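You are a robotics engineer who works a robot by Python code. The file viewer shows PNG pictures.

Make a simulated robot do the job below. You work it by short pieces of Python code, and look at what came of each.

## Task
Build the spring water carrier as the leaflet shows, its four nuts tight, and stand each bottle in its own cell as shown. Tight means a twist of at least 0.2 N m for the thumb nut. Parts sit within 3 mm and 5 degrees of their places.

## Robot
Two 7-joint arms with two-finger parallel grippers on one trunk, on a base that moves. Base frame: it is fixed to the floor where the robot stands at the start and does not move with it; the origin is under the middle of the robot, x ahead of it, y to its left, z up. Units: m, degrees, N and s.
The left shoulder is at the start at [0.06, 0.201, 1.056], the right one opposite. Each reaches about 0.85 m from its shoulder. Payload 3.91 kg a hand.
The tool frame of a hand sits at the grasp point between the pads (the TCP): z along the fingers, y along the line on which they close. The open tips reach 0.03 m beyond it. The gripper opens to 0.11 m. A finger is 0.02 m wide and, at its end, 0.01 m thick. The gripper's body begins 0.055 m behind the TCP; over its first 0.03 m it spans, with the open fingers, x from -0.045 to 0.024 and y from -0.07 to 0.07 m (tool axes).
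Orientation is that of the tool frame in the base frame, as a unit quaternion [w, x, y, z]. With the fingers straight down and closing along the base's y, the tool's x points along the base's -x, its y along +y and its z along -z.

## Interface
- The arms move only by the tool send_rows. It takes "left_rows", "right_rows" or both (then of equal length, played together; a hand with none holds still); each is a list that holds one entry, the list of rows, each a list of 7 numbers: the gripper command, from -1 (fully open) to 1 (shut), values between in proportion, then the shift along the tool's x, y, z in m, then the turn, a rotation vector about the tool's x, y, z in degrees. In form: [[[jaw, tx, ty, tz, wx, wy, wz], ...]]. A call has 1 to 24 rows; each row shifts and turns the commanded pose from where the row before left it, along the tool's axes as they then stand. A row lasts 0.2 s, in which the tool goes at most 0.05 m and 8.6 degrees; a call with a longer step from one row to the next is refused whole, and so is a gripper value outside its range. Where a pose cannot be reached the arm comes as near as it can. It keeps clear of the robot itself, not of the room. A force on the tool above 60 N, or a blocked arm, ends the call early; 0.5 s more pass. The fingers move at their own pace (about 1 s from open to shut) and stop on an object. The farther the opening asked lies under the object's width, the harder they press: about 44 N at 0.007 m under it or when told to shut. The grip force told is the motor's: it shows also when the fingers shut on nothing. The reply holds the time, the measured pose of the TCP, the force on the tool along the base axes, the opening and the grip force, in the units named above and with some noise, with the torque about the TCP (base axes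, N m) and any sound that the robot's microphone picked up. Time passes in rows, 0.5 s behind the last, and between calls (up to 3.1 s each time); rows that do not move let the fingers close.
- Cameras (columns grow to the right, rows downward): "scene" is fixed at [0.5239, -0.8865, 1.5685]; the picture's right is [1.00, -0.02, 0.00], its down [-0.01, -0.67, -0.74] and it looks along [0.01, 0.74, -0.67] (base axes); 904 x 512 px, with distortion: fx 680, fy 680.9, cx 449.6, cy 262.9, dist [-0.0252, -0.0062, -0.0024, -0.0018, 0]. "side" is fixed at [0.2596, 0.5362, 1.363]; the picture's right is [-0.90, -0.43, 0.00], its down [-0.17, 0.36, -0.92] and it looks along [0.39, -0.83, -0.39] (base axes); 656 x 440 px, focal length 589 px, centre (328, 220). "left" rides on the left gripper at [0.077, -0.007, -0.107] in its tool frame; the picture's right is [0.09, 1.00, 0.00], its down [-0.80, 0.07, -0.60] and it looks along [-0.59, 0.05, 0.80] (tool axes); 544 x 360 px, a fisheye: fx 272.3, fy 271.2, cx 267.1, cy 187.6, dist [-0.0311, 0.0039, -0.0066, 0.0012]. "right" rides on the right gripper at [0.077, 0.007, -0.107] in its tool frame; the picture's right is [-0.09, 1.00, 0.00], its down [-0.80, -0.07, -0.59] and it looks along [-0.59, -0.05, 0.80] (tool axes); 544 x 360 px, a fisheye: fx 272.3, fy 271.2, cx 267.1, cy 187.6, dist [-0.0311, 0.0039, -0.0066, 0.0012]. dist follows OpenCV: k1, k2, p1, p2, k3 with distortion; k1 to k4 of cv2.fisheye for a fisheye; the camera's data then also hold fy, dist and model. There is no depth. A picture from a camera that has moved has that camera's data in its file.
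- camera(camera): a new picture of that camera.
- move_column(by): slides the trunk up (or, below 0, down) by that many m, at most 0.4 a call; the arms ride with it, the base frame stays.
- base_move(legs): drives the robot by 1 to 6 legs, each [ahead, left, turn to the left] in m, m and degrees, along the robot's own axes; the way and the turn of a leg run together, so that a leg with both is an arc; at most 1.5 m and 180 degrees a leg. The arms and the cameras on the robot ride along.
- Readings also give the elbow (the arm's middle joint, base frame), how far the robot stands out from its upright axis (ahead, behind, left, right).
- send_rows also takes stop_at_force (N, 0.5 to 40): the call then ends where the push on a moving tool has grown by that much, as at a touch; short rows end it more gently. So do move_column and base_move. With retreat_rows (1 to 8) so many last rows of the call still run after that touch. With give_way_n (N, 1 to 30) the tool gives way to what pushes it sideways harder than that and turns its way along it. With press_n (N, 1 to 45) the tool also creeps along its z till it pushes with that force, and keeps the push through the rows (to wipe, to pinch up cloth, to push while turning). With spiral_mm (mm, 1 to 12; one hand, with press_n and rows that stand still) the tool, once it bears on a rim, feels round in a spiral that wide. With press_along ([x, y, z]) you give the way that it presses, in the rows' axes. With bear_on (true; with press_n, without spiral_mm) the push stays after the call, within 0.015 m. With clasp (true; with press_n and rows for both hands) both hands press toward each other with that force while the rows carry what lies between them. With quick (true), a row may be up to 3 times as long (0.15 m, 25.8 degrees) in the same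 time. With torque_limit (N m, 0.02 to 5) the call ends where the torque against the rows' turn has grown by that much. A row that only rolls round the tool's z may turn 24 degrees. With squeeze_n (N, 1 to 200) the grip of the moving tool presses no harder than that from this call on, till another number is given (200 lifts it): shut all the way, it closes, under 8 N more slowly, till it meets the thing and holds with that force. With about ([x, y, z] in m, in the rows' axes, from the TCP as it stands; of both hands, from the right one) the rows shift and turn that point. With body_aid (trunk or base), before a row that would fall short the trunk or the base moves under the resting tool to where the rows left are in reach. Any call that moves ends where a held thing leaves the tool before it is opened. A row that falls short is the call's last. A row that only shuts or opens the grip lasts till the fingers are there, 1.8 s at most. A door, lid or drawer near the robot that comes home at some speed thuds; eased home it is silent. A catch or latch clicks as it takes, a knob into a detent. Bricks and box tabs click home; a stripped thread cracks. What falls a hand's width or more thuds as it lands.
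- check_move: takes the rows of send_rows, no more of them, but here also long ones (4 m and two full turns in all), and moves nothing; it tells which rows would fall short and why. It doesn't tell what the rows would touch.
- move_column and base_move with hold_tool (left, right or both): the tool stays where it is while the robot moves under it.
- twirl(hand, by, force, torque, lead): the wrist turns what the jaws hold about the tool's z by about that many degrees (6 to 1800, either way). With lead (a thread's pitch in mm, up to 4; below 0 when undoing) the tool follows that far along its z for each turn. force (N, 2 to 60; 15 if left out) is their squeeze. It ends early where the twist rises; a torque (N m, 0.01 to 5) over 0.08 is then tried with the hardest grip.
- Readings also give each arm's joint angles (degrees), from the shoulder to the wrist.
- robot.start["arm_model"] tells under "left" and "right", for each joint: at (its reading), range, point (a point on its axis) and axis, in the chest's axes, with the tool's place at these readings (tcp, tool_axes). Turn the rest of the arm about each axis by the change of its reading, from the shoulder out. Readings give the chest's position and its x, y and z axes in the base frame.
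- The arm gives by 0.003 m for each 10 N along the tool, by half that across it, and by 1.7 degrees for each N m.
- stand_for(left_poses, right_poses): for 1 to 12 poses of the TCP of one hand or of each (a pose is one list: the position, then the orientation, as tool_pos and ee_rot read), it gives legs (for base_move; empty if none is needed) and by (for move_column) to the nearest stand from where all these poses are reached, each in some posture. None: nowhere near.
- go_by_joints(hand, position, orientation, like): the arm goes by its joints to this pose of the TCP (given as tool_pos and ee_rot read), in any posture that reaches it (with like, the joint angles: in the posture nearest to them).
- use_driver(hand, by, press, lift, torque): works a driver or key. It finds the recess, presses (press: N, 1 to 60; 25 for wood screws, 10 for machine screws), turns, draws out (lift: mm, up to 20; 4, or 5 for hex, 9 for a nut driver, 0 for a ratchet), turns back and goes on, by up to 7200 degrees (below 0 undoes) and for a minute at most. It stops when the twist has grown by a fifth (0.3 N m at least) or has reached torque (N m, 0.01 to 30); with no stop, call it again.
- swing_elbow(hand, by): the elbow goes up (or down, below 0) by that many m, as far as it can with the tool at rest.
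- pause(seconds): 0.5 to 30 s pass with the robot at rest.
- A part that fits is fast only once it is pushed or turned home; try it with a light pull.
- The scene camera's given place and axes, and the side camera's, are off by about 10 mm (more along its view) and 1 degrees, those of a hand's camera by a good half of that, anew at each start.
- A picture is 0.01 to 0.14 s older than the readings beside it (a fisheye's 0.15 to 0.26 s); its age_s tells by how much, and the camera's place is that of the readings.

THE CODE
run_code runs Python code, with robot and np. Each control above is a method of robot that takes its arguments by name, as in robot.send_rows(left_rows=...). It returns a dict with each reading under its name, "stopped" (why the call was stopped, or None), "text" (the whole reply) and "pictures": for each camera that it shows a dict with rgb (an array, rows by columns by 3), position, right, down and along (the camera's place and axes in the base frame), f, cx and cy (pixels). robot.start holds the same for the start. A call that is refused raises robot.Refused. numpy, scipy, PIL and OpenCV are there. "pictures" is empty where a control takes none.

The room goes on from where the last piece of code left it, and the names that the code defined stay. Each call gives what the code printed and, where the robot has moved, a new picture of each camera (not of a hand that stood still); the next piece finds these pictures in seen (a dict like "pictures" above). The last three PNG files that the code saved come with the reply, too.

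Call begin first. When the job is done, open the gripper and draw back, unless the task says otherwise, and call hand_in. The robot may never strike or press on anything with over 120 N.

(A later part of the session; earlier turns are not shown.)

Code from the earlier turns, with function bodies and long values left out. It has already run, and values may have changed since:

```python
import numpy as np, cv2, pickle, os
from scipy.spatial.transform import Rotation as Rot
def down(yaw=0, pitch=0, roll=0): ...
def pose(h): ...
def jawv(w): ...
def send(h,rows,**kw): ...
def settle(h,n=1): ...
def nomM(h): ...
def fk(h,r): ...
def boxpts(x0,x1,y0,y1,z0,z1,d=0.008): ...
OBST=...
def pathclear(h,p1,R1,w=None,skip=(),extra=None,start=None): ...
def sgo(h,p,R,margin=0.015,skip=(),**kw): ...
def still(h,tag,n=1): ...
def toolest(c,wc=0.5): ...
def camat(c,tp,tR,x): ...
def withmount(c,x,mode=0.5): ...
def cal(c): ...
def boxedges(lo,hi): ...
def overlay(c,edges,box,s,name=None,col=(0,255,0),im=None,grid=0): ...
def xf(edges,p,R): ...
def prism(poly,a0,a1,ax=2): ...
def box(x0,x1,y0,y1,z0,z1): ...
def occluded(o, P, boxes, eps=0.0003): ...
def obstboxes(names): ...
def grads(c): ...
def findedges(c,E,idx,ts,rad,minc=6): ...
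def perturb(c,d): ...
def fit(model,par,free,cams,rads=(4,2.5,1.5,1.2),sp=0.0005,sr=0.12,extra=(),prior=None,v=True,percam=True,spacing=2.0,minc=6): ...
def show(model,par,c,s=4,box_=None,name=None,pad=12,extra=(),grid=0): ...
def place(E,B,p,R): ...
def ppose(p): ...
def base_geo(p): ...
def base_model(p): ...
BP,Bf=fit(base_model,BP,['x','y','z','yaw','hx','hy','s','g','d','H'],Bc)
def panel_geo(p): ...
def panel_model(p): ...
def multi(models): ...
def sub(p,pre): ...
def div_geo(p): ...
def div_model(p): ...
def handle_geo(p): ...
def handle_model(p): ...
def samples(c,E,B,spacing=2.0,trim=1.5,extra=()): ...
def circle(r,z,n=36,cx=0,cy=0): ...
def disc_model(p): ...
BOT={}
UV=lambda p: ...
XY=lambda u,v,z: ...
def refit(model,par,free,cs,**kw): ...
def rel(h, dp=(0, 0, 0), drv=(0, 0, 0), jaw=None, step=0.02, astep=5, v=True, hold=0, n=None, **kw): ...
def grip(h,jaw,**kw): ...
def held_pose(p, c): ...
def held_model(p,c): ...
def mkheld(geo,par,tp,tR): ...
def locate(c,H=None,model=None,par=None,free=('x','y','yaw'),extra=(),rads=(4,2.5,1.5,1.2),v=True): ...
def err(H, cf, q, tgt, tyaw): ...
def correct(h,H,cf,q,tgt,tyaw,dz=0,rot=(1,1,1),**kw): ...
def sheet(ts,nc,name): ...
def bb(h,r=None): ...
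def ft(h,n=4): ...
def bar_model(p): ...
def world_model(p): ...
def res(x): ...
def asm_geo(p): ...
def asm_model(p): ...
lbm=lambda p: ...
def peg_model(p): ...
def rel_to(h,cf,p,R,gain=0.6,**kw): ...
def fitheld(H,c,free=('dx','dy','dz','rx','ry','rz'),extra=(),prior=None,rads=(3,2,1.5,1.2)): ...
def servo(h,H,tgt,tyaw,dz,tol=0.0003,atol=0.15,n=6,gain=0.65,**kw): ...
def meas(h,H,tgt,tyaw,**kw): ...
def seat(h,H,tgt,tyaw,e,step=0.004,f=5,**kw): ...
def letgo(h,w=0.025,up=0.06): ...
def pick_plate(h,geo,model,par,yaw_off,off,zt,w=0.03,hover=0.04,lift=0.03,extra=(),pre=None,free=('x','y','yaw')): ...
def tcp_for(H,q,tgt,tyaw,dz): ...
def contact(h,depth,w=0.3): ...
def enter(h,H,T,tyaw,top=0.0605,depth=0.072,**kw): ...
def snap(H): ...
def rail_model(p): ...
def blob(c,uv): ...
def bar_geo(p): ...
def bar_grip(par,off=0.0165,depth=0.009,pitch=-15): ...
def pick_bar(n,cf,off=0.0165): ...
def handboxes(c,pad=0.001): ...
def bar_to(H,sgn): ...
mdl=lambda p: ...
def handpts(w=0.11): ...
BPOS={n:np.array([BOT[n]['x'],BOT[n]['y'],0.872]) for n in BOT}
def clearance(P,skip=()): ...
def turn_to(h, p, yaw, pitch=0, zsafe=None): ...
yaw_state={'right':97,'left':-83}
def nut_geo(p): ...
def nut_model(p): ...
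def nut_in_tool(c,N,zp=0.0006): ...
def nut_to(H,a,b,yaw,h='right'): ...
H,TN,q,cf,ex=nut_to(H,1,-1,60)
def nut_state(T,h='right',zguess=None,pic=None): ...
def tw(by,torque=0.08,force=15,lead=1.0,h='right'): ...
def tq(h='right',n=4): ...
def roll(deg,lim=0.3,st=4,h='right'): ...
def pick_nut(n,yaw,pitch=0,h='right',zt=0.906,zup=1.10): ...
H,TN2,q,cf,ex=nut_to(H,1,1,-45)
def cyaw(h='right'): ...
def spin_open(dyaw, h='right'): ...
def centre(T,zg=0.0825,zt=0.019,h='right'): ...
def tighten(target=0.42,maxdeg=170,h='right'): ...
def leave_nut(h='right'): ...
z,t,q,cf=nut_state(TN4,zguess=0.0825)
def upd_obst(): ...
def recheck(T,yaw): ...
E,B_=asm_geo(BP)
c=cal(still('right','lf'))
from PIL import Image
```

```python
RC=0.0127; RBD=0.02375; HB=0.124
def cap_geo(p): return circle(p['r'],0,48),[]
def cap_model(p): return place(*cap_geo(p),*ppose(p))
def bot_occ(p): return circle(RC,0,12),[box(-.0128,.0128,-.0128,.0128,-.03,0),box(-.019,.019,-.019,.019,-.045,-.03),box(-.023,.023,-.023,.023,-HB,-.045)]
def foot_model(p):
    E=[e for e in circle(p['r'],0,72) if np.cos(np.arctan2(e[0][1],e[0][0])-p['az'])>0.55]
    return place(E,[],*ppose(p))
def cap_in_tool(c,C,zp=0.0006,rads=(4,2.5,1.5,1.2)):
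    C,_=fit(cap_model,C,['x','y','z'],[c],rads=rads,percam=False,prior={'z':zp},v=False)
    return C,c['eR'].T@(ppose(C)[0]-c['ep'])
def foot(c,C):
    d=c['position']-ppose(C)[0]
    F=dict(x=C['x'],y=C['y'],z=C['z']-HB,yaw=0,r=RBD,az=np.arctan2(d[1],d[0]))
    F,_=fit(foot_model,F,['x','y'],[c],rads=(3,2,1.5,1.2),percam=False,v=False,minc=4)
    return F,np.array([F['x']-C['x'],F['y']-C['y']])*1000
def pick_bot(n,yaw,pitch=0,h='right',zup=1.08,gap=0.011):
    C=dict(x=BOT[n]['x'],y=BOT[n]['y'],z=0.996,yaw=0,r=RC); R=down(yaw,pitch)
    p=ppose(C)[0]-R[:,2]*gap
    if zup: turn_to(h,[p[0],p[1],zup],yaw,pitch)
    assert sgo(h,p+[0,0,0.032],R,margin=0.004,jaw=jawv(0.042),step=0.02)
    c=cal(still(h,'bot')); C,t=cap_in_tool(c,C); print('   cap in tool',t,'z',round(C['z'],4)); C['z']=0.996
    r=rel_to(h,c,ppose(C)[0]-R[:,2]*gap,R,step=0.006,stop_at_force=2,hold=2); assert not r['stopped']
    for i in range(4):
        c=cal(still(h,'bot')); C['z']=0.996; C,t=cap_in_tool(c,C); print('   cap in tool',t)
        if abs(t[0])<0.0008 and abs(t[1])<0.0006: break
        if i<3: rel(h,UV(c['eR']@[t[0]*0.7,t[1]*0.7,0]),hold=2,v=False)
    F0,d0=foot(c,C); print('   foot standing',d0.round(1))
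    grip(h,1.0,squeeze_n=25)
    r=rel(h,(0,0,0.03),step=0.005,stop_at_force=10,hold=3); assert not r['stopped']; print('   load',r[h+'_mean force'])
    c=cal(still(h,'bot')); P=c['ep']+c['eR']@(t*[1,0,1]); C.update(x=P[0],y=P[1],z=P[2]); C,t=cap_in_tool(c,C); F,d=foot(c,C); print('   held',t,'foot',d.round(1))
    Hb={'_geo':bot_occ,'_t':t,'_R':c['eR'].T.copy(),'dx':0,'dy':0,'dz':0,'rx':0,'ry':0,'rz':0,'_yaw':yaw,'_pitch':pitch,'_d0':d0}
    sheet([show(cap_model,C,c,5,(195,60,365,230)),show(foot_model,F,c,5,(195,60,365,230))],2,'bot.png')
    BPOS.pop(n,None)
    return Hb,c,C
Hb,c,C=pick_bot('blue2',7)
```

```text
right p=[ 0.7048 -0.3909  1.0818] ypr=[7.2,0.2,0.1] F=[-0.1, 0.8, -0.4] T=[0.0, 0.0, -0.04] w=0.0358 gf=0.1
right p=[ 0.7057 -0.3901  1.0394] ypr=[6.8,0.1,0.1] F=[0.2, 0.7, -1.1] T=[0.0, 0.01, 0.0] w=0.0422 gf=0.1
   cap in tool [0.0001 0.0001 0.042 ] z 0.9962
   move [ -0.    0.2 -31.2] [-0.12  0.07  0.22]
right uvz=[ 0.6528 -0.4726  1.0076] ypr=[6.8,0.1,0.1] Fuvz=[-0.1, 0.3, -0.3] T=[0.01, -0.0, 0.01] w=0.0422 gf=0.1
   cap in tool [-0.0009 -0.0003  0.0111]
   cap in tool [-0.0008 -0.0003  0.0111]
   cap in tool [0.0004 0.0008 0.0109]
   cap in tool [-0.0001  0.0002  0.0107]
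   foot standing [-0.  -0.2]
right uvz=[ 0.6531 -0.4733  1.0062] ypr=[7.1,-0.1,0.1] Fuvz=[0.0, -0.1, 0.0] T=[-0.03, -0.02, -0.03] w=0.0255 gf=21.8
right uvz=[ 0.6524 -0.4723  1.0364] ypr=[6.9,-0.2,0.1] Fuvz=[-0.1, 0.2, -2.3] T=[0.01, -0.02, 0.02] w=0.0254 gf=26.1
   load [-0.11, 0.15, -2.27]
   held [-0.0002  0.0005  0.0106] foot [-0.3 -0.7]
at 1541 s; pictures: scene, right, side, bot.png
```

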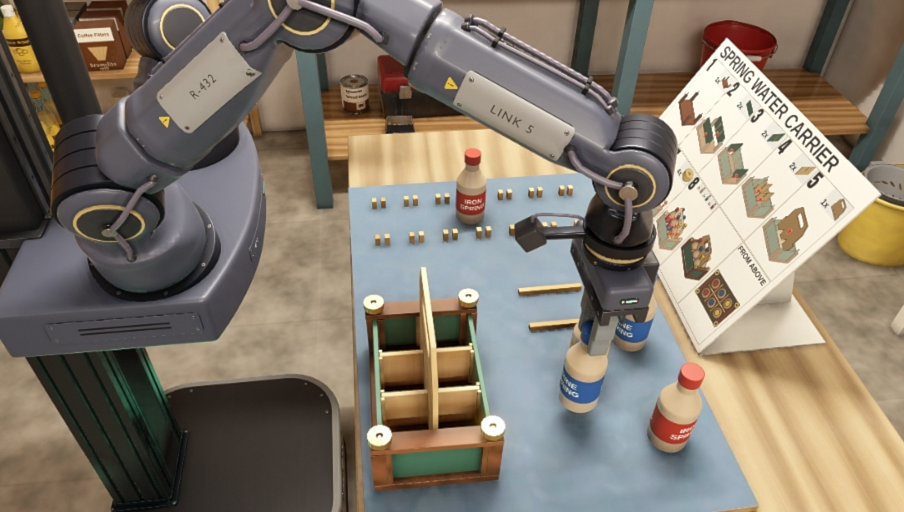

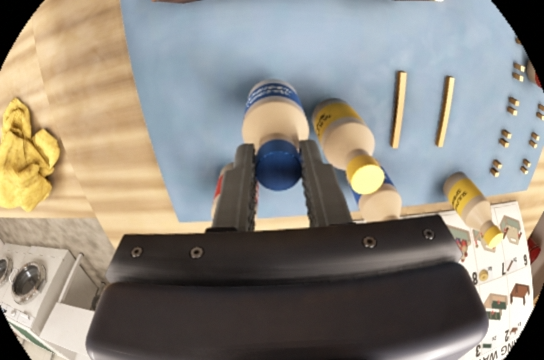

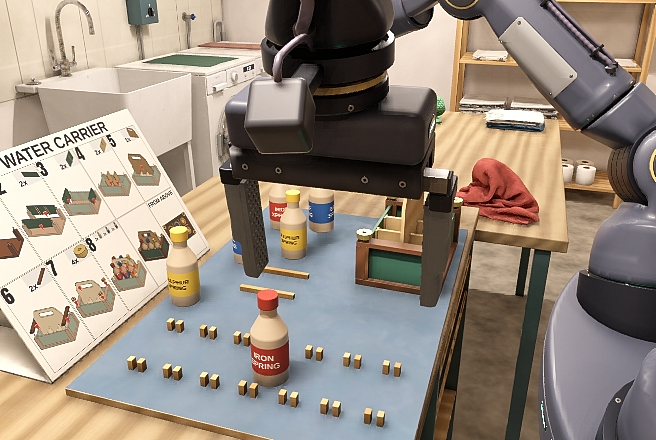

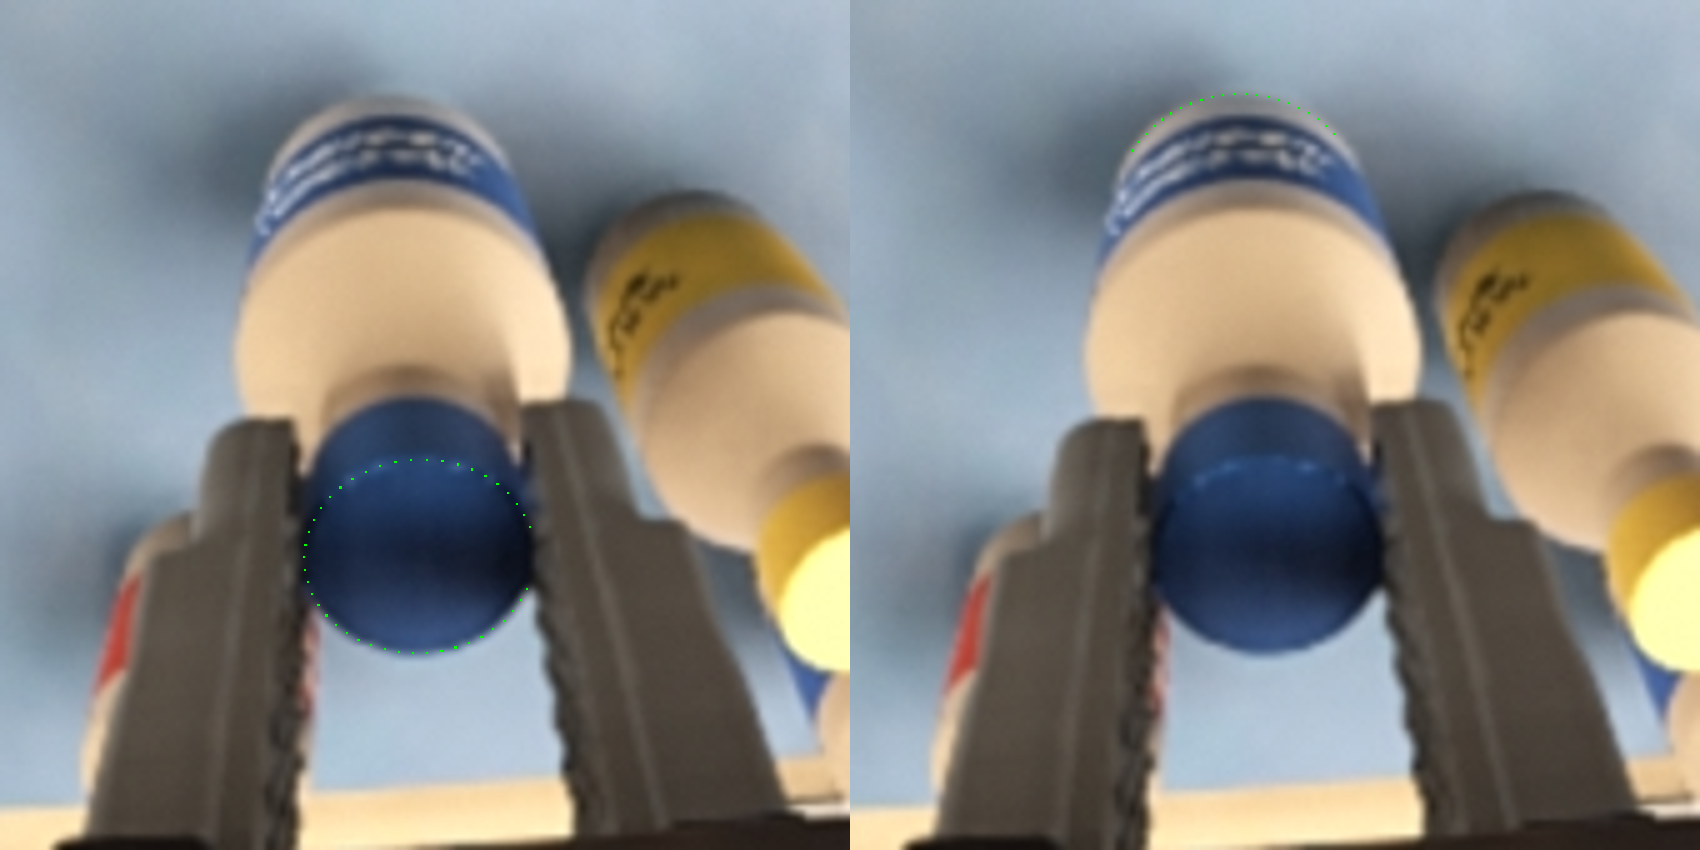

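```python
PLACED={}
def botpts(Hb):
    a=np.linspace(0,2*np.pi,16,endpoint=False)
    P=np.array([[r*np.cos(x),r*np.sin(x),z] for r,z in ((RBD,-HB),(RBD,-0.1),(RBD,-0.075),(RBD,-0.053),(0.017,-0.04),(RC,-0.016)) for x in a])
    return P@Hb['_R'].T+Hb['_t']
def bgo(Hb,p,R,margin=0.008,h='right',step=0.02,**kw):
    p0,R0=pose(h); Q=botpts(Hb); rv=Rot.from_matrix(R@R0.T).as_rotvec()
    c=min(clearance(Q@(Rot.from_rotvec(rv*s).as_matrix()@R0).T+p0+(np.asarray(p)-p0)*s) for s in np.linspace(0.02,1,25))
    assert c[0]>=margin,('bottle not clear',c)
    r=sgo(h,p,R,margin=0.006,step=step,astep=5,**kw); assert r is not None; return r
def occ_placed():
    B,RB=ppose(BP); ex=[]
    for k,(x,y) in PLACED.items():
        P=B+RB@[x,y,HB]
        ex+=[(np.array([-.0135,-.0135,-.03]),np.array([.0135,.0135,0]),P,RB),(np.array([-.02,-.02,-.045]),np.array([.02,.02,-.03]),P,RB),(np.array([-.023,-.023,-HB]),np.array([.023,.023,-.045]),P,RB)]
    for a in (-1,1):
        for b in (-1,1): ex.append((np.array([-.012,-.012,0.069]),np.array([.012,.012,0.083]),B+RB@[a*0.0604,b*0.0984,0],RB))
    return ex
def bot_meas(Hb,T,h='right'):
    c=cal(still(h,'bm')); q,cf,ex=locate(c,Hb,model=asm_model,extra=occ_placed(),v=False)
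    P,R=held_pose(Hb,cf); B,RB=ppose(q); top=RB.T@(P-B); ft_=RB.T@(P+R@[0,0,-HB]-B)
    print('   cap err',((top[:2]-T)*1000).round(1),'foot err',((ft_[:2]-T)*1000).round(1),'foot z %.4f'%ft_[2],'| carrier',UV(B)[:2],'yaw %.2f'%q['yaw'])
    return q,cf,ex,top,ft_,RB
def bot_servo(Hb,T,z,tol=0.0006,n=4,h='right'):
    for i in range(n):
        q,cf,ex,top,ft_,RB=bot_meas(Hb,T); m=0.35*top+0.65*ft_
        e=np.array([T[0]-m[0],T[1]-m[1],0 if z is None else z-ft_[2]])
        if (max(abs(e[:2]))<tol and abs(e[2])<0.002) or i==n-1: break
        d=np.where(abs(e)>0.002,e-np.sign(e)*0.0005,e*0.65)
        r=rel(h,UV(RB@d),step=0.005,stop_at_force=2,hold=2,v=False)
        if r['stopped']: print(bb(h)); break
    BP.update({k:q[k] for k in ('x','y','yaw')})
    return q,cf,ex,top,ft_
def tcp_over(Hb,x,y,zfoot,R):
    B,RB=ppose(BP); return B+RB@[x,y,zfoot+HB]-R@Hb['_t']
T=np.array([0.030,0.0]); R=down(BP['yaw'])
p,_=pose('right')
bgo(Hb,[p[0],p[1],1.12],down(7),margin=0.004)
bgo(Hb,tcp_over(Hb,T[0]+0.008,T[1],0.10,R),R)
q,cf,ex,top,ft_=bot_servo(Hb,T,0.078)
sheet([show(asm_model,q,cf,3,(50,0,494,260),extra=ex)],1,'ns.png')
```

```text
right p=[ 0.7051 -0.3903  1.1201] ypr=[7.1,0.2,-0.5] F=[-0.4, -0.1, -2.0] T=[-0.01, -0.02, -0.03] w=0.0254 gf=25.3
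right p=[ 0.5612 -0.378   1.1187] ypr=[5.7,0.0,0.1] F=[0.1, 0.0, -2.6] T=[0.03, -0.04, -0.02] w=0.0254 gf=26.2
   cap err [8.6 1.3] foot err [9.2 1.3] foot z 0.0998 | carrier [ 0.4729 -0.4427] yaw 5.63
   cap err [1.2 0.4] foot err [1.7 0.2] foot z 0.0783 | carrier [ 0.4722 -0.4431] yaw 5.69
   cap err [0.3 0.5] foot err [0.9 0.4] foot z 0.0778 | carrier [ 0.4725 -0.4425] yaw 5.72
   cap err [-0.7 -0.3] foot err [-0.1 -0.5] foot z 0.0786 | carrier [ 0.4734 -0.4427] yaw 5.68
at 1551 s; pictures: scene, right, side, ns.png
```

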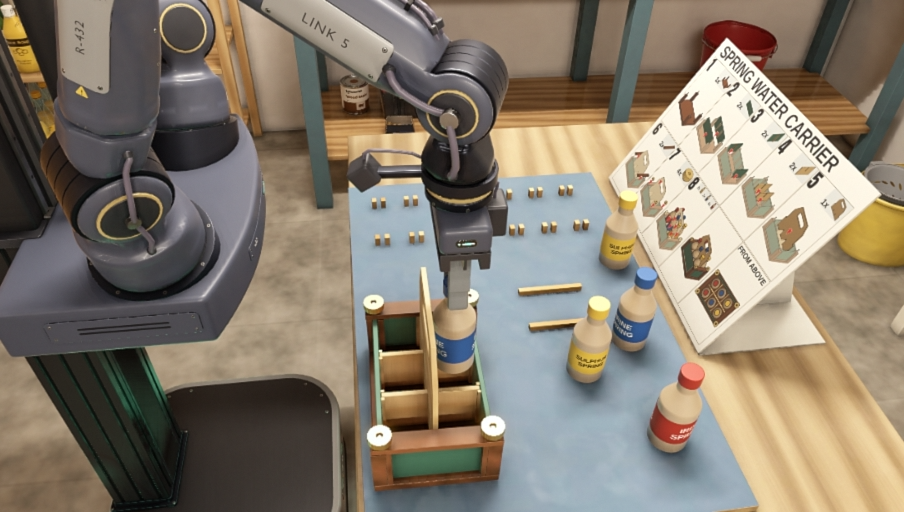

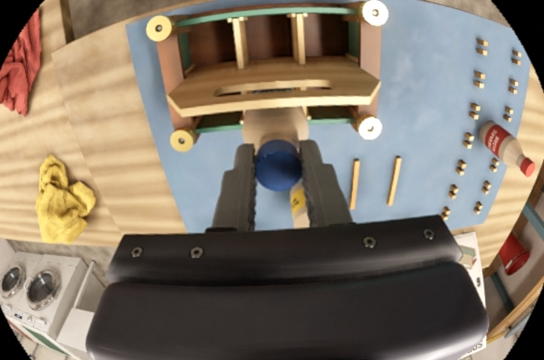

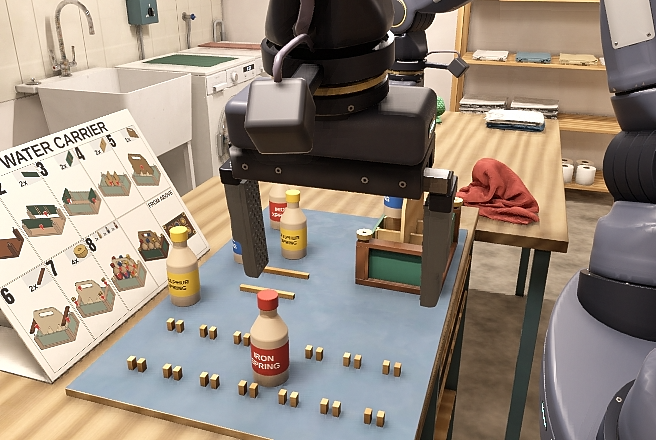

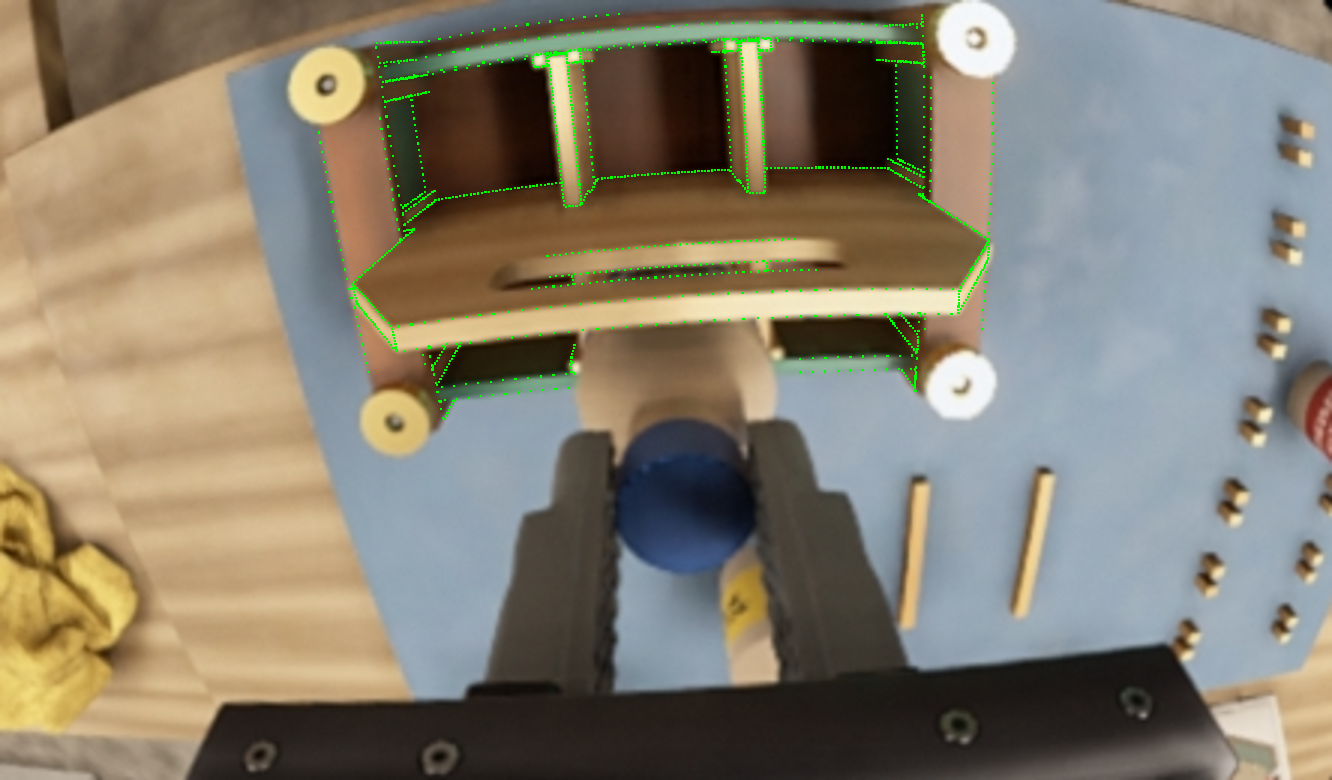

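```python
def bot_down(Hb,T,z0,h='right'):
    r=rel(h,(0,0,0.006-z0),step=0.004,stop_at_force=2.5,hold=2); assert not r['stopped'],r['stopped']
    q,cf,ex,top,ft_=bot_servo(Hb,T,None,tol=0.0005)
    r=rel(h,(0,0,-ft_[2]-0.002),step=0.001,stop_at_force=2.5,hold=2)
    t=tq(h,2); print('   force',t[1].round(1))
    return bot_meas(Hb,T)
q,cf,ex,top,ft_,RB=bot_down(Hb,T,ft_[2])
```

```text
right uvz=[ 0.5015 -0.4433  1.0252] ypr=[5.7,0.0,0.1] Fuvz=[0.3, 0.5, -2.4] T=[-0.03, -0.05, -0.01] w=0.0254 gf=26.0
   cap err [-1.3 -0.3] foot err [-0.8 -0.5] foot z 0.0060 | carrier [ 0.4726 -0.4421] yaw 5.75
   cap err [-0.3 -0.3] foot err [ 0.2 -0.5] foot z 0.0065 | carrier [ 0.4731 -0.4428] yaw 5.69
right uvz=[ 0.5023 -0.4446  1.0177] ypr=[5.8,0.0,0.1] Fuvz=[0.3, 0.1, -0.9] T=[0.01, 0.02, 0.0] w=0.0254 gf=26.1 STOP:stopped in row 10 (right hand): the force on the tool changed by as much as was asked; the commanded pose now 
   force [ 0.   0.  -0.9]
   cap err [-0.4  0.1] foot err [-0.1 -0.2] foot z -0.0009 | carrier [ 0.4725 -0.4427] yaw 5.79
at 1561 s; pictures: scene, right, side
```

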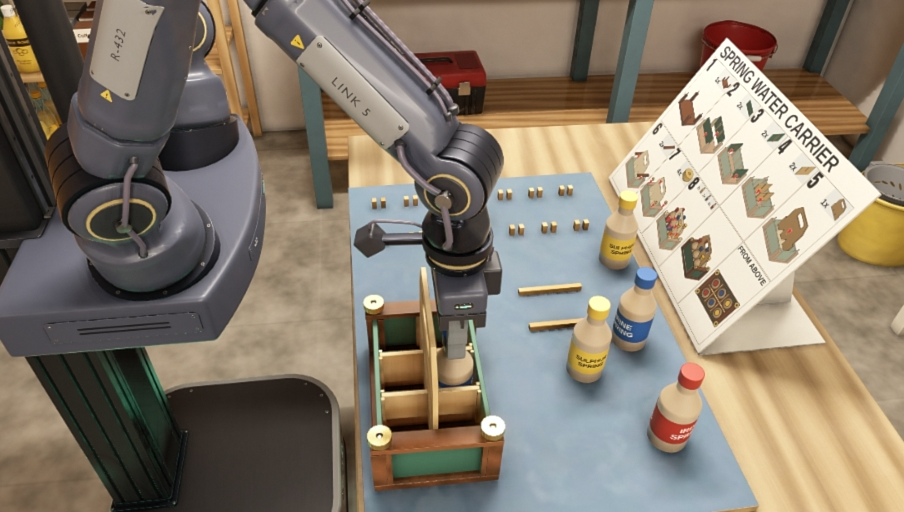

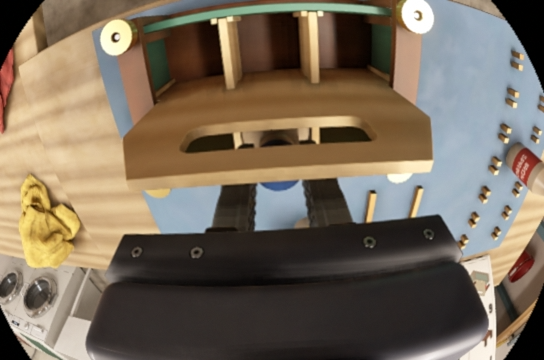

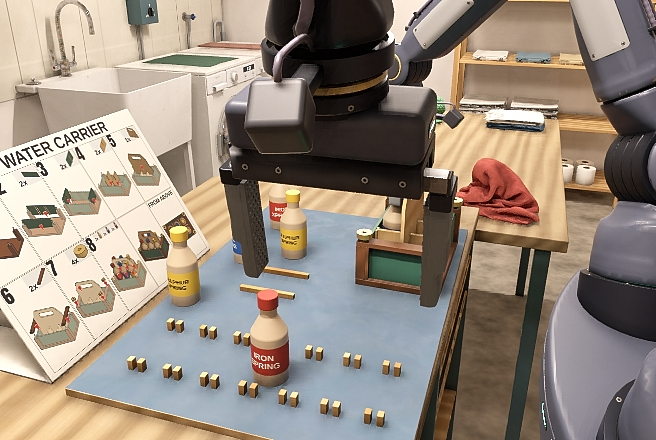

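```python
def bot_release(n,T,h='right'):
    grip(h,jawv(0.040))
    r=rel(h,(0,0,0.03),step=0.006,stop_at_force=3,hold=1,v=False); assert not r['stopped']
    r=rel(h,(0,0,0.07),step=0.02)
    PLACED[n]=tuple(T); B,RB=ppose(BP); BPOS[n]=B+RB@[T[0],T[1],0]; upd_obst(); yaw_state[h]=cyaw(h)
bot_release('blue2',T)
print(clearance(np.array([BPOS['blue2']+[0,0,0.134]])))
Hb,c,C=pick_bot('yel1',7,zup=1.09)
T=np.array([0.030,-0.060]); R=down(BP['yaw'])
p,_=pose('right')
bgo(Hb,XY(0.62,-0.46,1.06),down(7),margin=0.004)
bgo(Hb,XY(0.60,-0.50,1.125),down(7))
bgo(Hb,tcp_over(Hb,T[0]+0.008,T[1]-0.002,0.10,R),R)
q,cf,ex,top,ft_=bot_servo(Hb,T,0.078)
```

```text
right uvz=[ 0.5024 -0.4445  1.0181] ypr=[5.8,0.0,0.1] Fuvz=[-0.1, 0.0, -0.4] T=[0.01, 0.01, 0.02] w=0.04 gf=0.2
right uvz=[ 0.5017 -0.4436  1.1179] ypr=[5.7,0.0,0.1] Fuvz=[-0.5, 0.4, 0.1] T=[0.01, -0.01, 0.0] w=0.04 gf=0.0
(0.01, 'blue2')
right p=[ 0.7287 -0.3227  1.0904] ypr=[6.9,0.1,-0.0] F=[0.0, -0.1, 0.0] T=[0.03, -0.01, -0.01] w=0.04 gf=0.1
right p=[ 0.7289 -0.3207  1.0393] ypr=[7.3,0.0,0.1] F=[0.1, 0.3, 0.2] T=[-0.03, 0.0, -0.02] w=0.0423 gf=0.0
   cap in tool [-0.0011 -0.0003  0.0436] z 0.9962
   move [  1.1  -0.1 -32.8] [-0.13 -0.06 -0.34]
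right uvz=[ 0.6829 -0.4083  1.0065] ypr=[6.8,0.0,0.1] Fuvz=[-0.1, 0.1, -0.2] T=[-0.03, -0.02, -0.06] w=0.0423 gf=0.1
   cap in tool [ 0.0002 -0.0002  0.0102]
   foot standing [0.4 0.4]
right uvz=[ 0.6846 -0.4079  1.0046] ypr=[6.9,-0.5,0.0] Fuvz=[-0.1, -0.1, -0.1] T=[0.02, 0.08, -0.01] w=0.0252 gf=22.0
right uvz=[ 0.685 -0.408  1.035] ypr=[6.8,-0.2,0.1] Fuvz=[-0.3, 0.3, -1.9] T=[-0.0, -0.01, -0.01] w=0.0252 gf=21.5
   load [-0.3, 0.31, -1.95]
   held [0.0005 0.0008 0.01  ] foot [ 0.5 -1.5]
right p=[ 0.6713 -0.3821  1.0618] ypr=[7.3,0.3,-0.0] F=[0.5, -0.3, -2.5] T=[-0.01, 0.02, 0.0] w=0.0252 gf=22.2
right p=[ 0.6568 -0.4241  1.1234] ypr=[6.8,-0.3,0.1] F=[-0.7, -0.1, -2.7] T=[0.01, -0.01, 0.05] w=0.0252 gf=21.8
right p=[ 0.5687 -0.441   1.1202] ypr=[5.7,-0.0,0.0] F=[0.2, -1.1, -3.6] T=[-0.02, -0.01, -0.02] w=0.0252 gf=21.4
   cap err [ 8.3 -0.5] foot err [ 8.8 -0.7] foot z 0.1012 | carrier [ 0.4731 -0.4437] yaw 5.69
   cap err [ 0.6 -0.1] foot err [ 1.1 -0.3] foot z 0.0781 | carrier [ 0.4727 -0.4433] yaw 5.65
   cap err [-0.2 -0.3] foot err [ 0.2 -0.4] foot z 0.0776 | carrier [ 0.4725 -0.4436] yaw 5.62
at 1586 s; pictures: scene, right, side, bot.png
```

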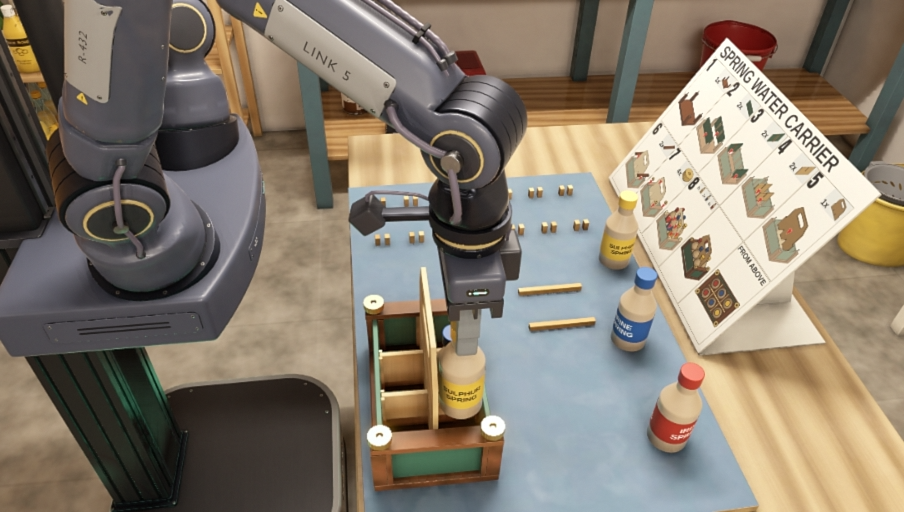

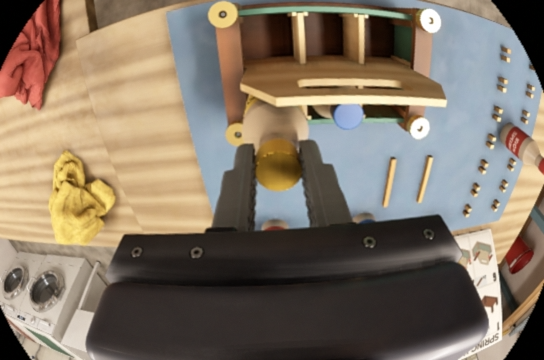

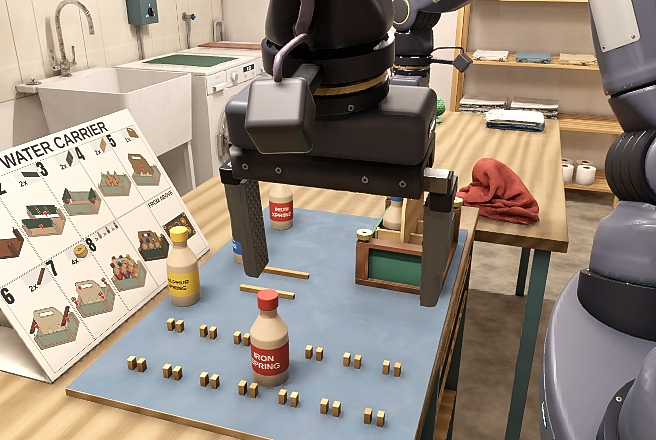

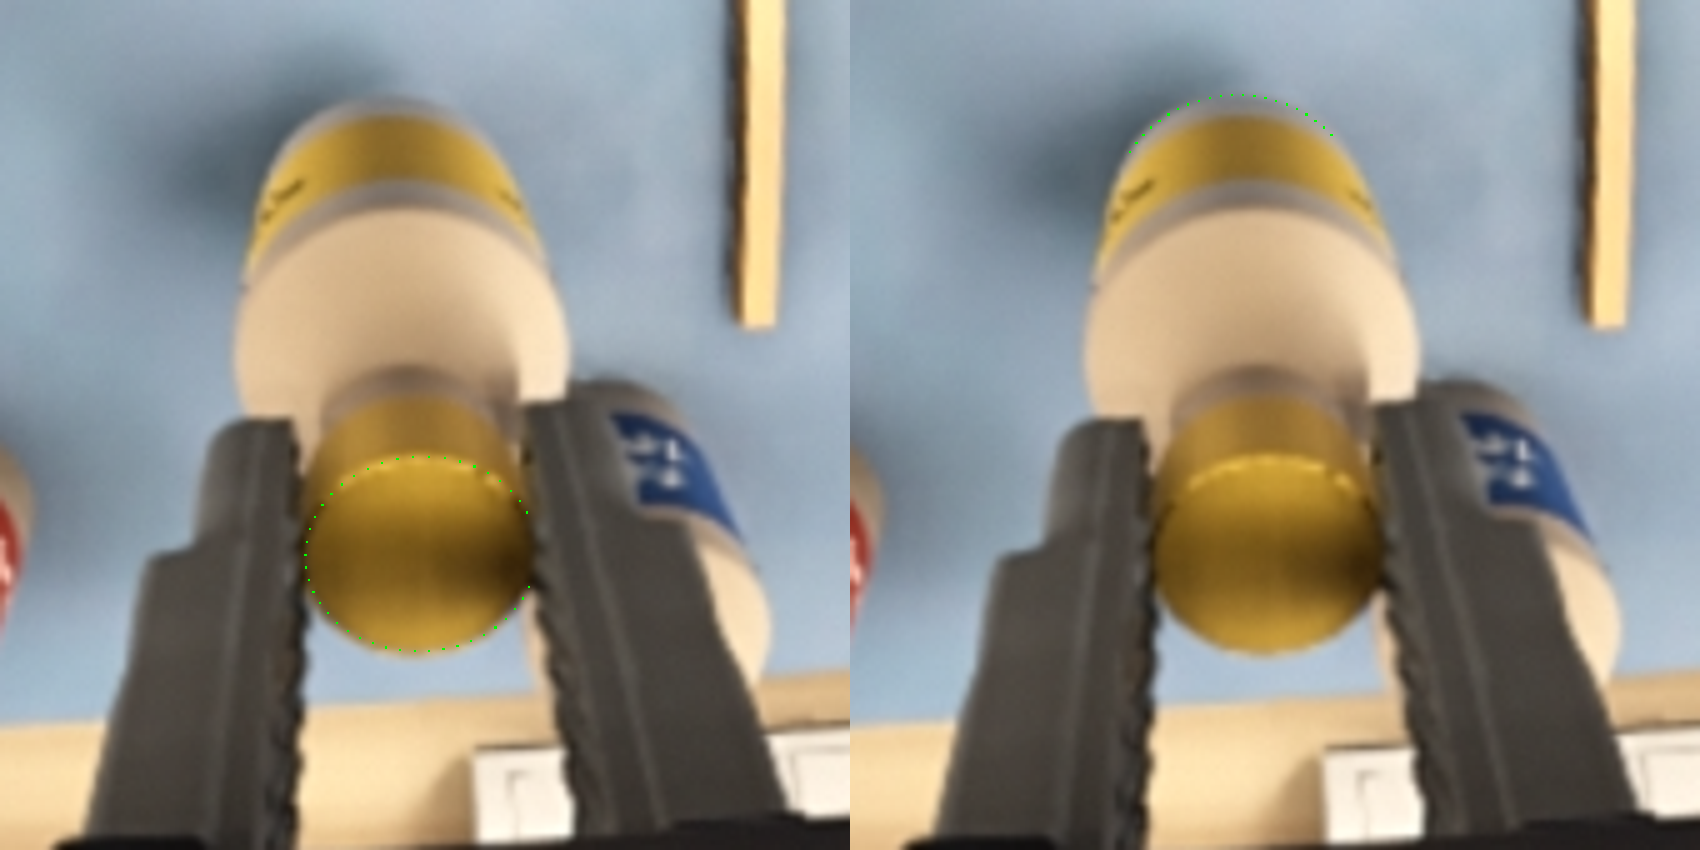

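```python
q,cf,ex,top,ft_,RB=bot_down(Hb,T+[0,0.0006],ft_[2])
assert abs(ft_[2])<0.002
bot_release('yel1',T)
assert sgo('right',XY(0.58,-0.40,1.11),down(7))
Hb,c,C=pick_bot('red1',15,zup=1.08)
T=np.array([0.030,0.060]); R=down(BP['yaw'])
p,_=pose('right')
bgo(Hb,[p[0],p[1],1.125],down(15),margin=0.004)
bgo(Hb,XY(0.58,-0.37,1.125),R)
bgo(Hb,tcp_over(Hb,T[0]+0.008,T[1]+0.002,0.10,R),R)
q,cf,ex,top,ft_=bot_servo(Hb,T,0.078)
```

```text
right uvz=[ 0.5024 -0.5053  1.024 ] ypr=[5.7,0.0,0.1] Fuvz=[-0.2, 0.0, -2.7] T=[-0.0, -0.04, -0.03] w=0.0252 gf=21.6
   cap err [ 0.4 -0.5] foot err [ 0.6 -0.9] foot z 0.0056 | carrier [ 0.4721 -0.4438] yaw 5.62
   cap err [-0.5 -0.5] foot err [-0.3 -1. ] foot z 0.0053 | carrier [ 0.4728 -0.4426] yaw 5.63
   cap err [-0.2  0.3] foot err [ 0.1 -0.1] foot z 0.0053 | carrier [ 0.4726 -0.4435] yaw 5.64
right uvz=[ 0.502  -0.5022  1.0176] ypr=[5.7,-0.0,0.0] Fuvz=[0.5, 0.1, -1.1] T=[0.05, -0.03, 0.0] w=0.0252 gf=21.8 STOP:stopped in row 9 (right hand): the force on the tool changed by as much as was asked; the commanded pose now l
   force [ 0.5 -0.3 -0.6]
   cap err [0.6 0.7] foot err [0.8 0.3] foot z -0.0008 | carrier [ 0.4721 -0.4427] yaw 5.66
right uvz=[ 0.502  -0.5022  1.0179] ypr=[5.7,0.0,0.1] Fuvz=[0.2, -0.1, -0.3] T=[-0.01, -0.02, -0.01] w=0.0404 gf=0.1
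right uvz=[ 0.5013 -0.5041  1.1175] ypr=[5.7,-0.0,0.0] Fuvz=[0.1, -1.2, -0.6] T=[0.0, 0.01, 0.02] w=0.0404 gf=0.1
right p=[ 0.6236 -0.3251  1.1097] ypr=[7.0,-0.2,-0.1] F=[-0.5, 0.6, 0.0] T=[0.01, 0.01, -0.03] w=0.0404 gf=0.0
right p=[0.5906 0.0021 1.0831] ypr=[14.9,0.5,0.2] F=[0.8, 0.7, -0.4] T=[0.01, -0.01, -0.03] w=0.0404 gf=0.1
right p=[0.5854 0.005  1.0364] ypr=[15.2,-0.3,-0.4] F=[-0.9, -0.6, -0.7] T=[0.01, -0.02, 0.0] w=0.0423 gf=0.1
   cap in tool [-0.0032 -0.0019  0.0411] z 0.9961
   move [  3.3  -1.7 -30.2] [ 0.42 -0.24 -0.2 ]
right uvz=[ 0.5878 -0.0671  1.0071] ypr=[15.2,-0.1,0.1] Fuvz=[0.2, -0.1, -0.5] T=[-0.02, 0.01, -0.01] w=0.0423 gf=0.1
   cap in tool [ 0.0017 -0.0002  0.0114]
   cap in tool [-0.0008 -0.0003  0.0118]
   cap in tool [ 0.0004 -0.0001  0.0116]
   foot standing [-0. -0.]
right uvz=[ 0.5843 -0.0686  1.0076] ypr=[15.2,0.1,-0.0] Fuvz=[0.1, -0.1, 0.7] T=[0.01, -0.03, 0.04] w=0.0255 gf=21.4
right uvz=[ 0.5857 -0.0681  1.0365] ypr=[15.2,0.1,-0.0] Fuvz=[0.3, -0.1, -2.5] T=[0.01, -0.01, 0.0] w=0.0255 gf=21.9
   load [0.32, -0.03, -2.46]
   held [-0.0001  0.      0.0118] foot [ 1.5 -1.3]
right p=[0.5894 0.0039 1.1261] ypr=[15.2,0.1,-0.0] F=[0.0, -0.1, -3.3] T=[0.02, -0.05, 0.0] w=0.0255 gf=22.1
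right p=[ 0.6185 -0.2968  1.1234] ypr=[5.3,-0.2,0.1] F=[0.1, -0.6, -2.0] T=[-0.01, -0.01, -0.01] w=0.0255 gf=22.0
right p=[ 0.5542 -0.3169  1.1196] ypr=[5.7,-0.1,0.1] F=[-0.5, -0.5, -3.3] T=[-0.04, -0.01, -0.01] w=0.0255 gf=22.4
   cap err [8.6 1.6] foot err [8. 2.] foot z 0.1000 | carrier [ 0.4724 -0.4425] yaw 5.69
   cap err [1.3 0.5] foot err [0.7 0.9] foot z 0.0782 | carrier [ 0.4719 -0.4424] yaw 5.72
   cap err [ 1.2 -0.3] foot err [0.7 0.1] foot z 0.0780 | carrier [ 0.4733 -0.4428] yaw 5.65
   cap err [0.2 0.1] foot err [-0.4  0.5] foot z 0.0776 | carrier [ 0.4727 -0.4421] yaw 5.67
at 1631 s; pictures: scene, right, side, bot.png
```

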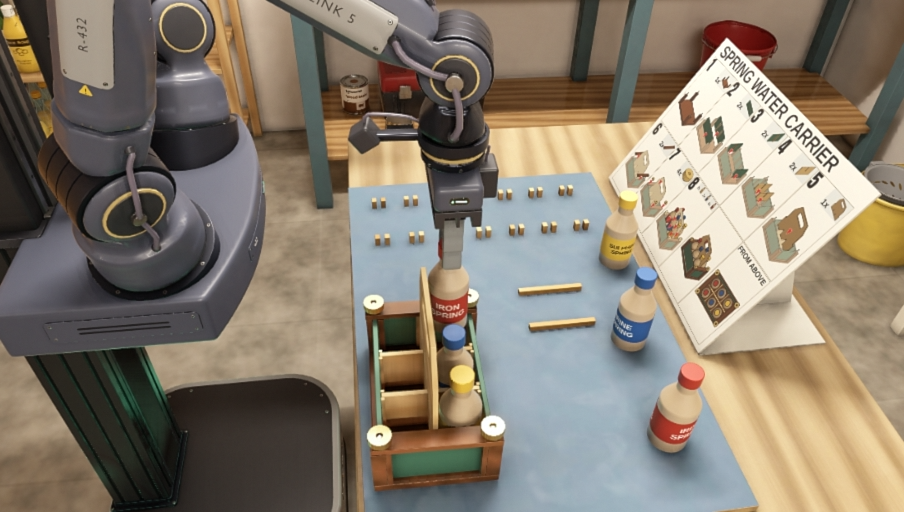

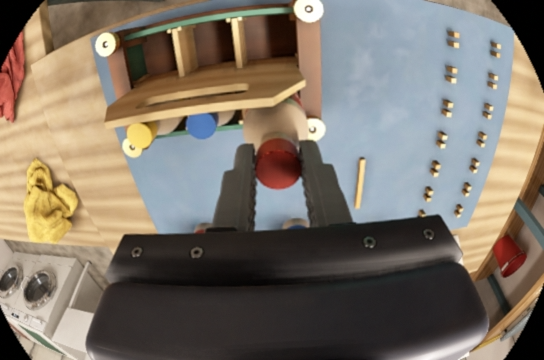

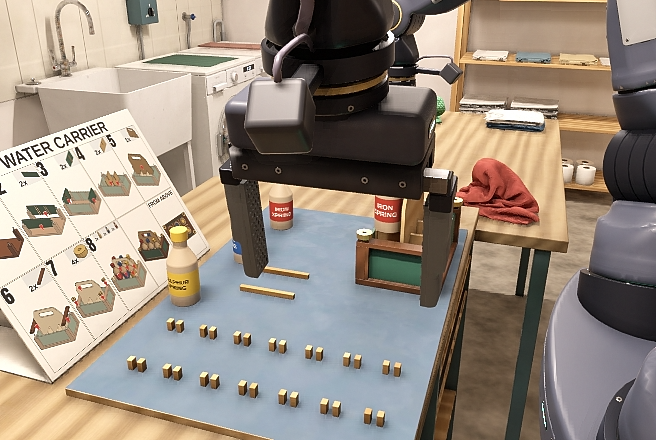

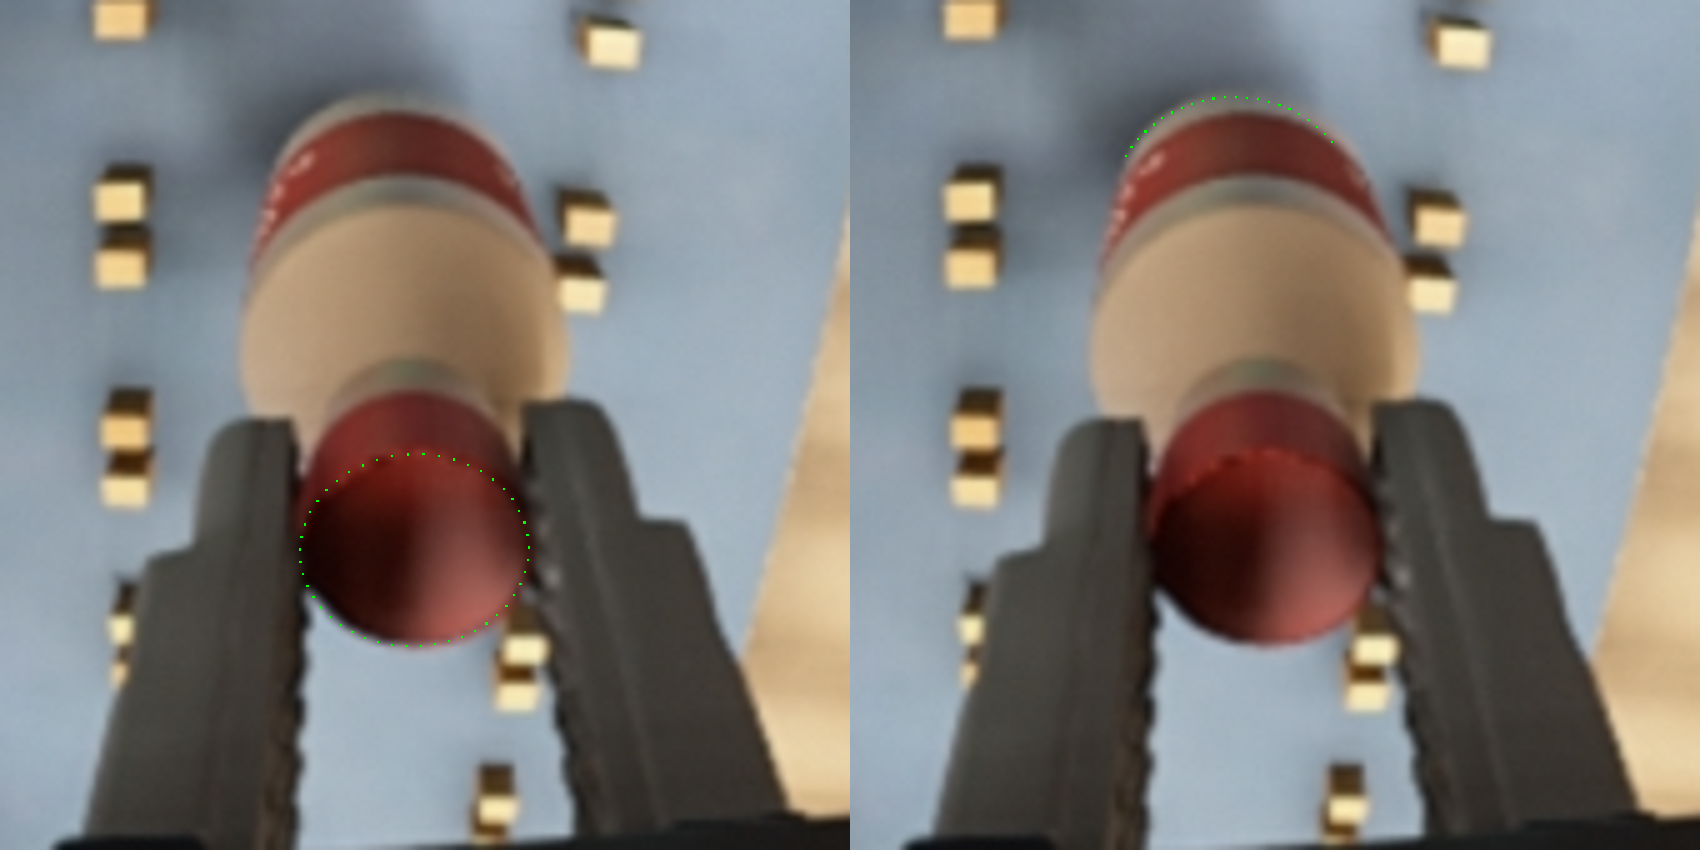

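```python
q,cf,ex,top,ft_,RB=bot_down(Hb,T,ft_[2])
assert abs(ft_[2])<0.002
bot_release('red1',T)
assert sgo('right',XY(0.66,-0.37,1.09),down(7))
Hb,c,C=pick_bot('blue1',7,zup=1.06)
T=np.array([-0.030,0.0]); R=down(BP['yaw'])
bgo(Hb,XY(0.66,-0.39,1.07),down(7),margin=0.004)
bgo(Hb,XY(0.60,-0.44,1.215),R)
bgo(Hb,tcp_over(Hb,T[0]-0.010,T[1],0.196,R),R)
bgo(Hb,tcp_over(Hb,T[0]-0.010,T[1],0.10,R),R)
q,cf,ex,top,ft_=bot_servo(Hb,T,0.078)
sheet([show(asm_model,q,cf,3,(50,0,494,260),extra=ex)],1,'ns.png')
```

```text
right uvz=[ 0.5042 -0.3842  1.0259] ypr=[5.7,-0.1,0.1] Fuvz=[0.1, 0.1, -2.1] T=[-0.01, 0.01, 0.01] w=0.0255 gf=21.8
   cap err [ 0.  -1.1] foot err [-0.7 -0.4] foot z 0.0061 | carrier [ 0.4728 -0.4423] yaw 5.67
   cap err [ 0.  -1.1] foot err [-0.8 -0.4] foot z 0.0062 | carrier [ 0.4728 -0.4423] yaw 5.67
   cap err [0.3 0.3] foot err [-0.5  0.9] foot z 0.0064 | carrier [ 0.4731 -0.4425] yaw 5.68
   cap err [0.2 0.3] foot err [-0.5  1. ] foot z 0.0064 | carrier [ 0.4731 -0.4425] yaw 5.67
right uvz=[ 0.5046 -0.3844  1.0196] ypr=[5.7,-0.1,0.1] Fuvz=[-0.3, -0.8, -0.7] T=[-0.06, -0.02, -0.02] w=0.0255 gf=21.8 STOP:stopped in row 10 (right hand): the force on the tool changed by as much as was asked; the commanded pose now 
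   force [ 0.3 -0.3 -0.8]
   cap err [ 1.2 -0.2] foot err [0.5 0.3] foot z -0.0003 | carrier [ 0.4723 -0.4431] yaw 5.64
right uvz=[ 0.5047 -0.3848  1.0195] ypr=[5.7,-0.1,0.1] Fuvz=[0.0, -0.2, -0.6] T=[0.01, 0.03, 0.01] w=0.0402 gf=0.0
right uvz=[ 0.5052 -0.3851  1.12  ] ypr=[5.7,0.0,0.1] Fuvz=[-1.1, 0.2, -0.1] T=[-0.0, -0.04, 0.0] w=0.0402 gf=0.0
right p=[ 0.7008 -0.2861  1.0902] ypr=[7.1,-0.2,0.1] F=[-0.5, -0.1, -0.1] T=[0.01, 0.01, 0.03] w=0.0402 gf=0.0
right p=[ 0.799  -0.2699  1.0596] ypr=[6.5,0.1,-0.2] F=[0.2, 0.1, 0.1] T=[-0.02, 0.0, 0.02] w=0.0402 gf=0.1
right p=[ 0.7975 -0.2696  1.0384] ypr=[7.2,-0.1,0.4] F=[-0.9, 0.0, 0.2] T=[0.0, -0.02, 0.0] w=0.0423 gf=0.1
   cap in tool [-0.0016 -0.0005  0.0429] z 0.9961
   move [  1.5  -0.2 -32.1] [-0.3  -0.15 -0.2 ]
right uvz=[ 0.7609 -0.3648  1.008 ] ypr=[7.2,-0.1,-0.1] Fuvz=[-0.2, -0.3, 0.0] T=[0.01, -0.02, 0.0] w=0.0423 gf=0.0
   cap in tool [0.0004 0.0002 0.0112]
   foot standing [0.  0.1]
right uvz=[ 0.7609 -0.3649  1.0075] ypr=[7.1,0.1,-0.5] Fuvz=[0.2, -0.2, 0.6] T=[-0.02, 0.04, -0.01] w=0.0255 gf=21.2
right uvz=[ 0.7607 -0.364   1.0369] ypr=[7.0,-0.0,-0.1] Fuvz=[-0.1, 0.2, 0.2] T=[-0.01, 0.02, 0.03] w=0.0 gf=16.9 STOP:stopped in row 10 (right hand): the held thing left the tool; the commanded pose is now the measured one
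Traceback (most recent call last):
  File "code120", line 6, in <module>
    Hb,c,C=pick_bot('blue1',7,zup=1.06)
           ~~~~~~~~^^^^^^^^^^^^^^^^^^^^
  File "code115", line 30, in pick_bot
    r=rel(h,(0,0,0.03),step=0.005,stop_at_force=10,hold=3); assert not r['stopped']; print('   load',r[h+'_mean force'])
                                                                   ^^^^^^^^^^^^^^^^
AssertionError
at 1660 s; pictures: scene, right, side
```

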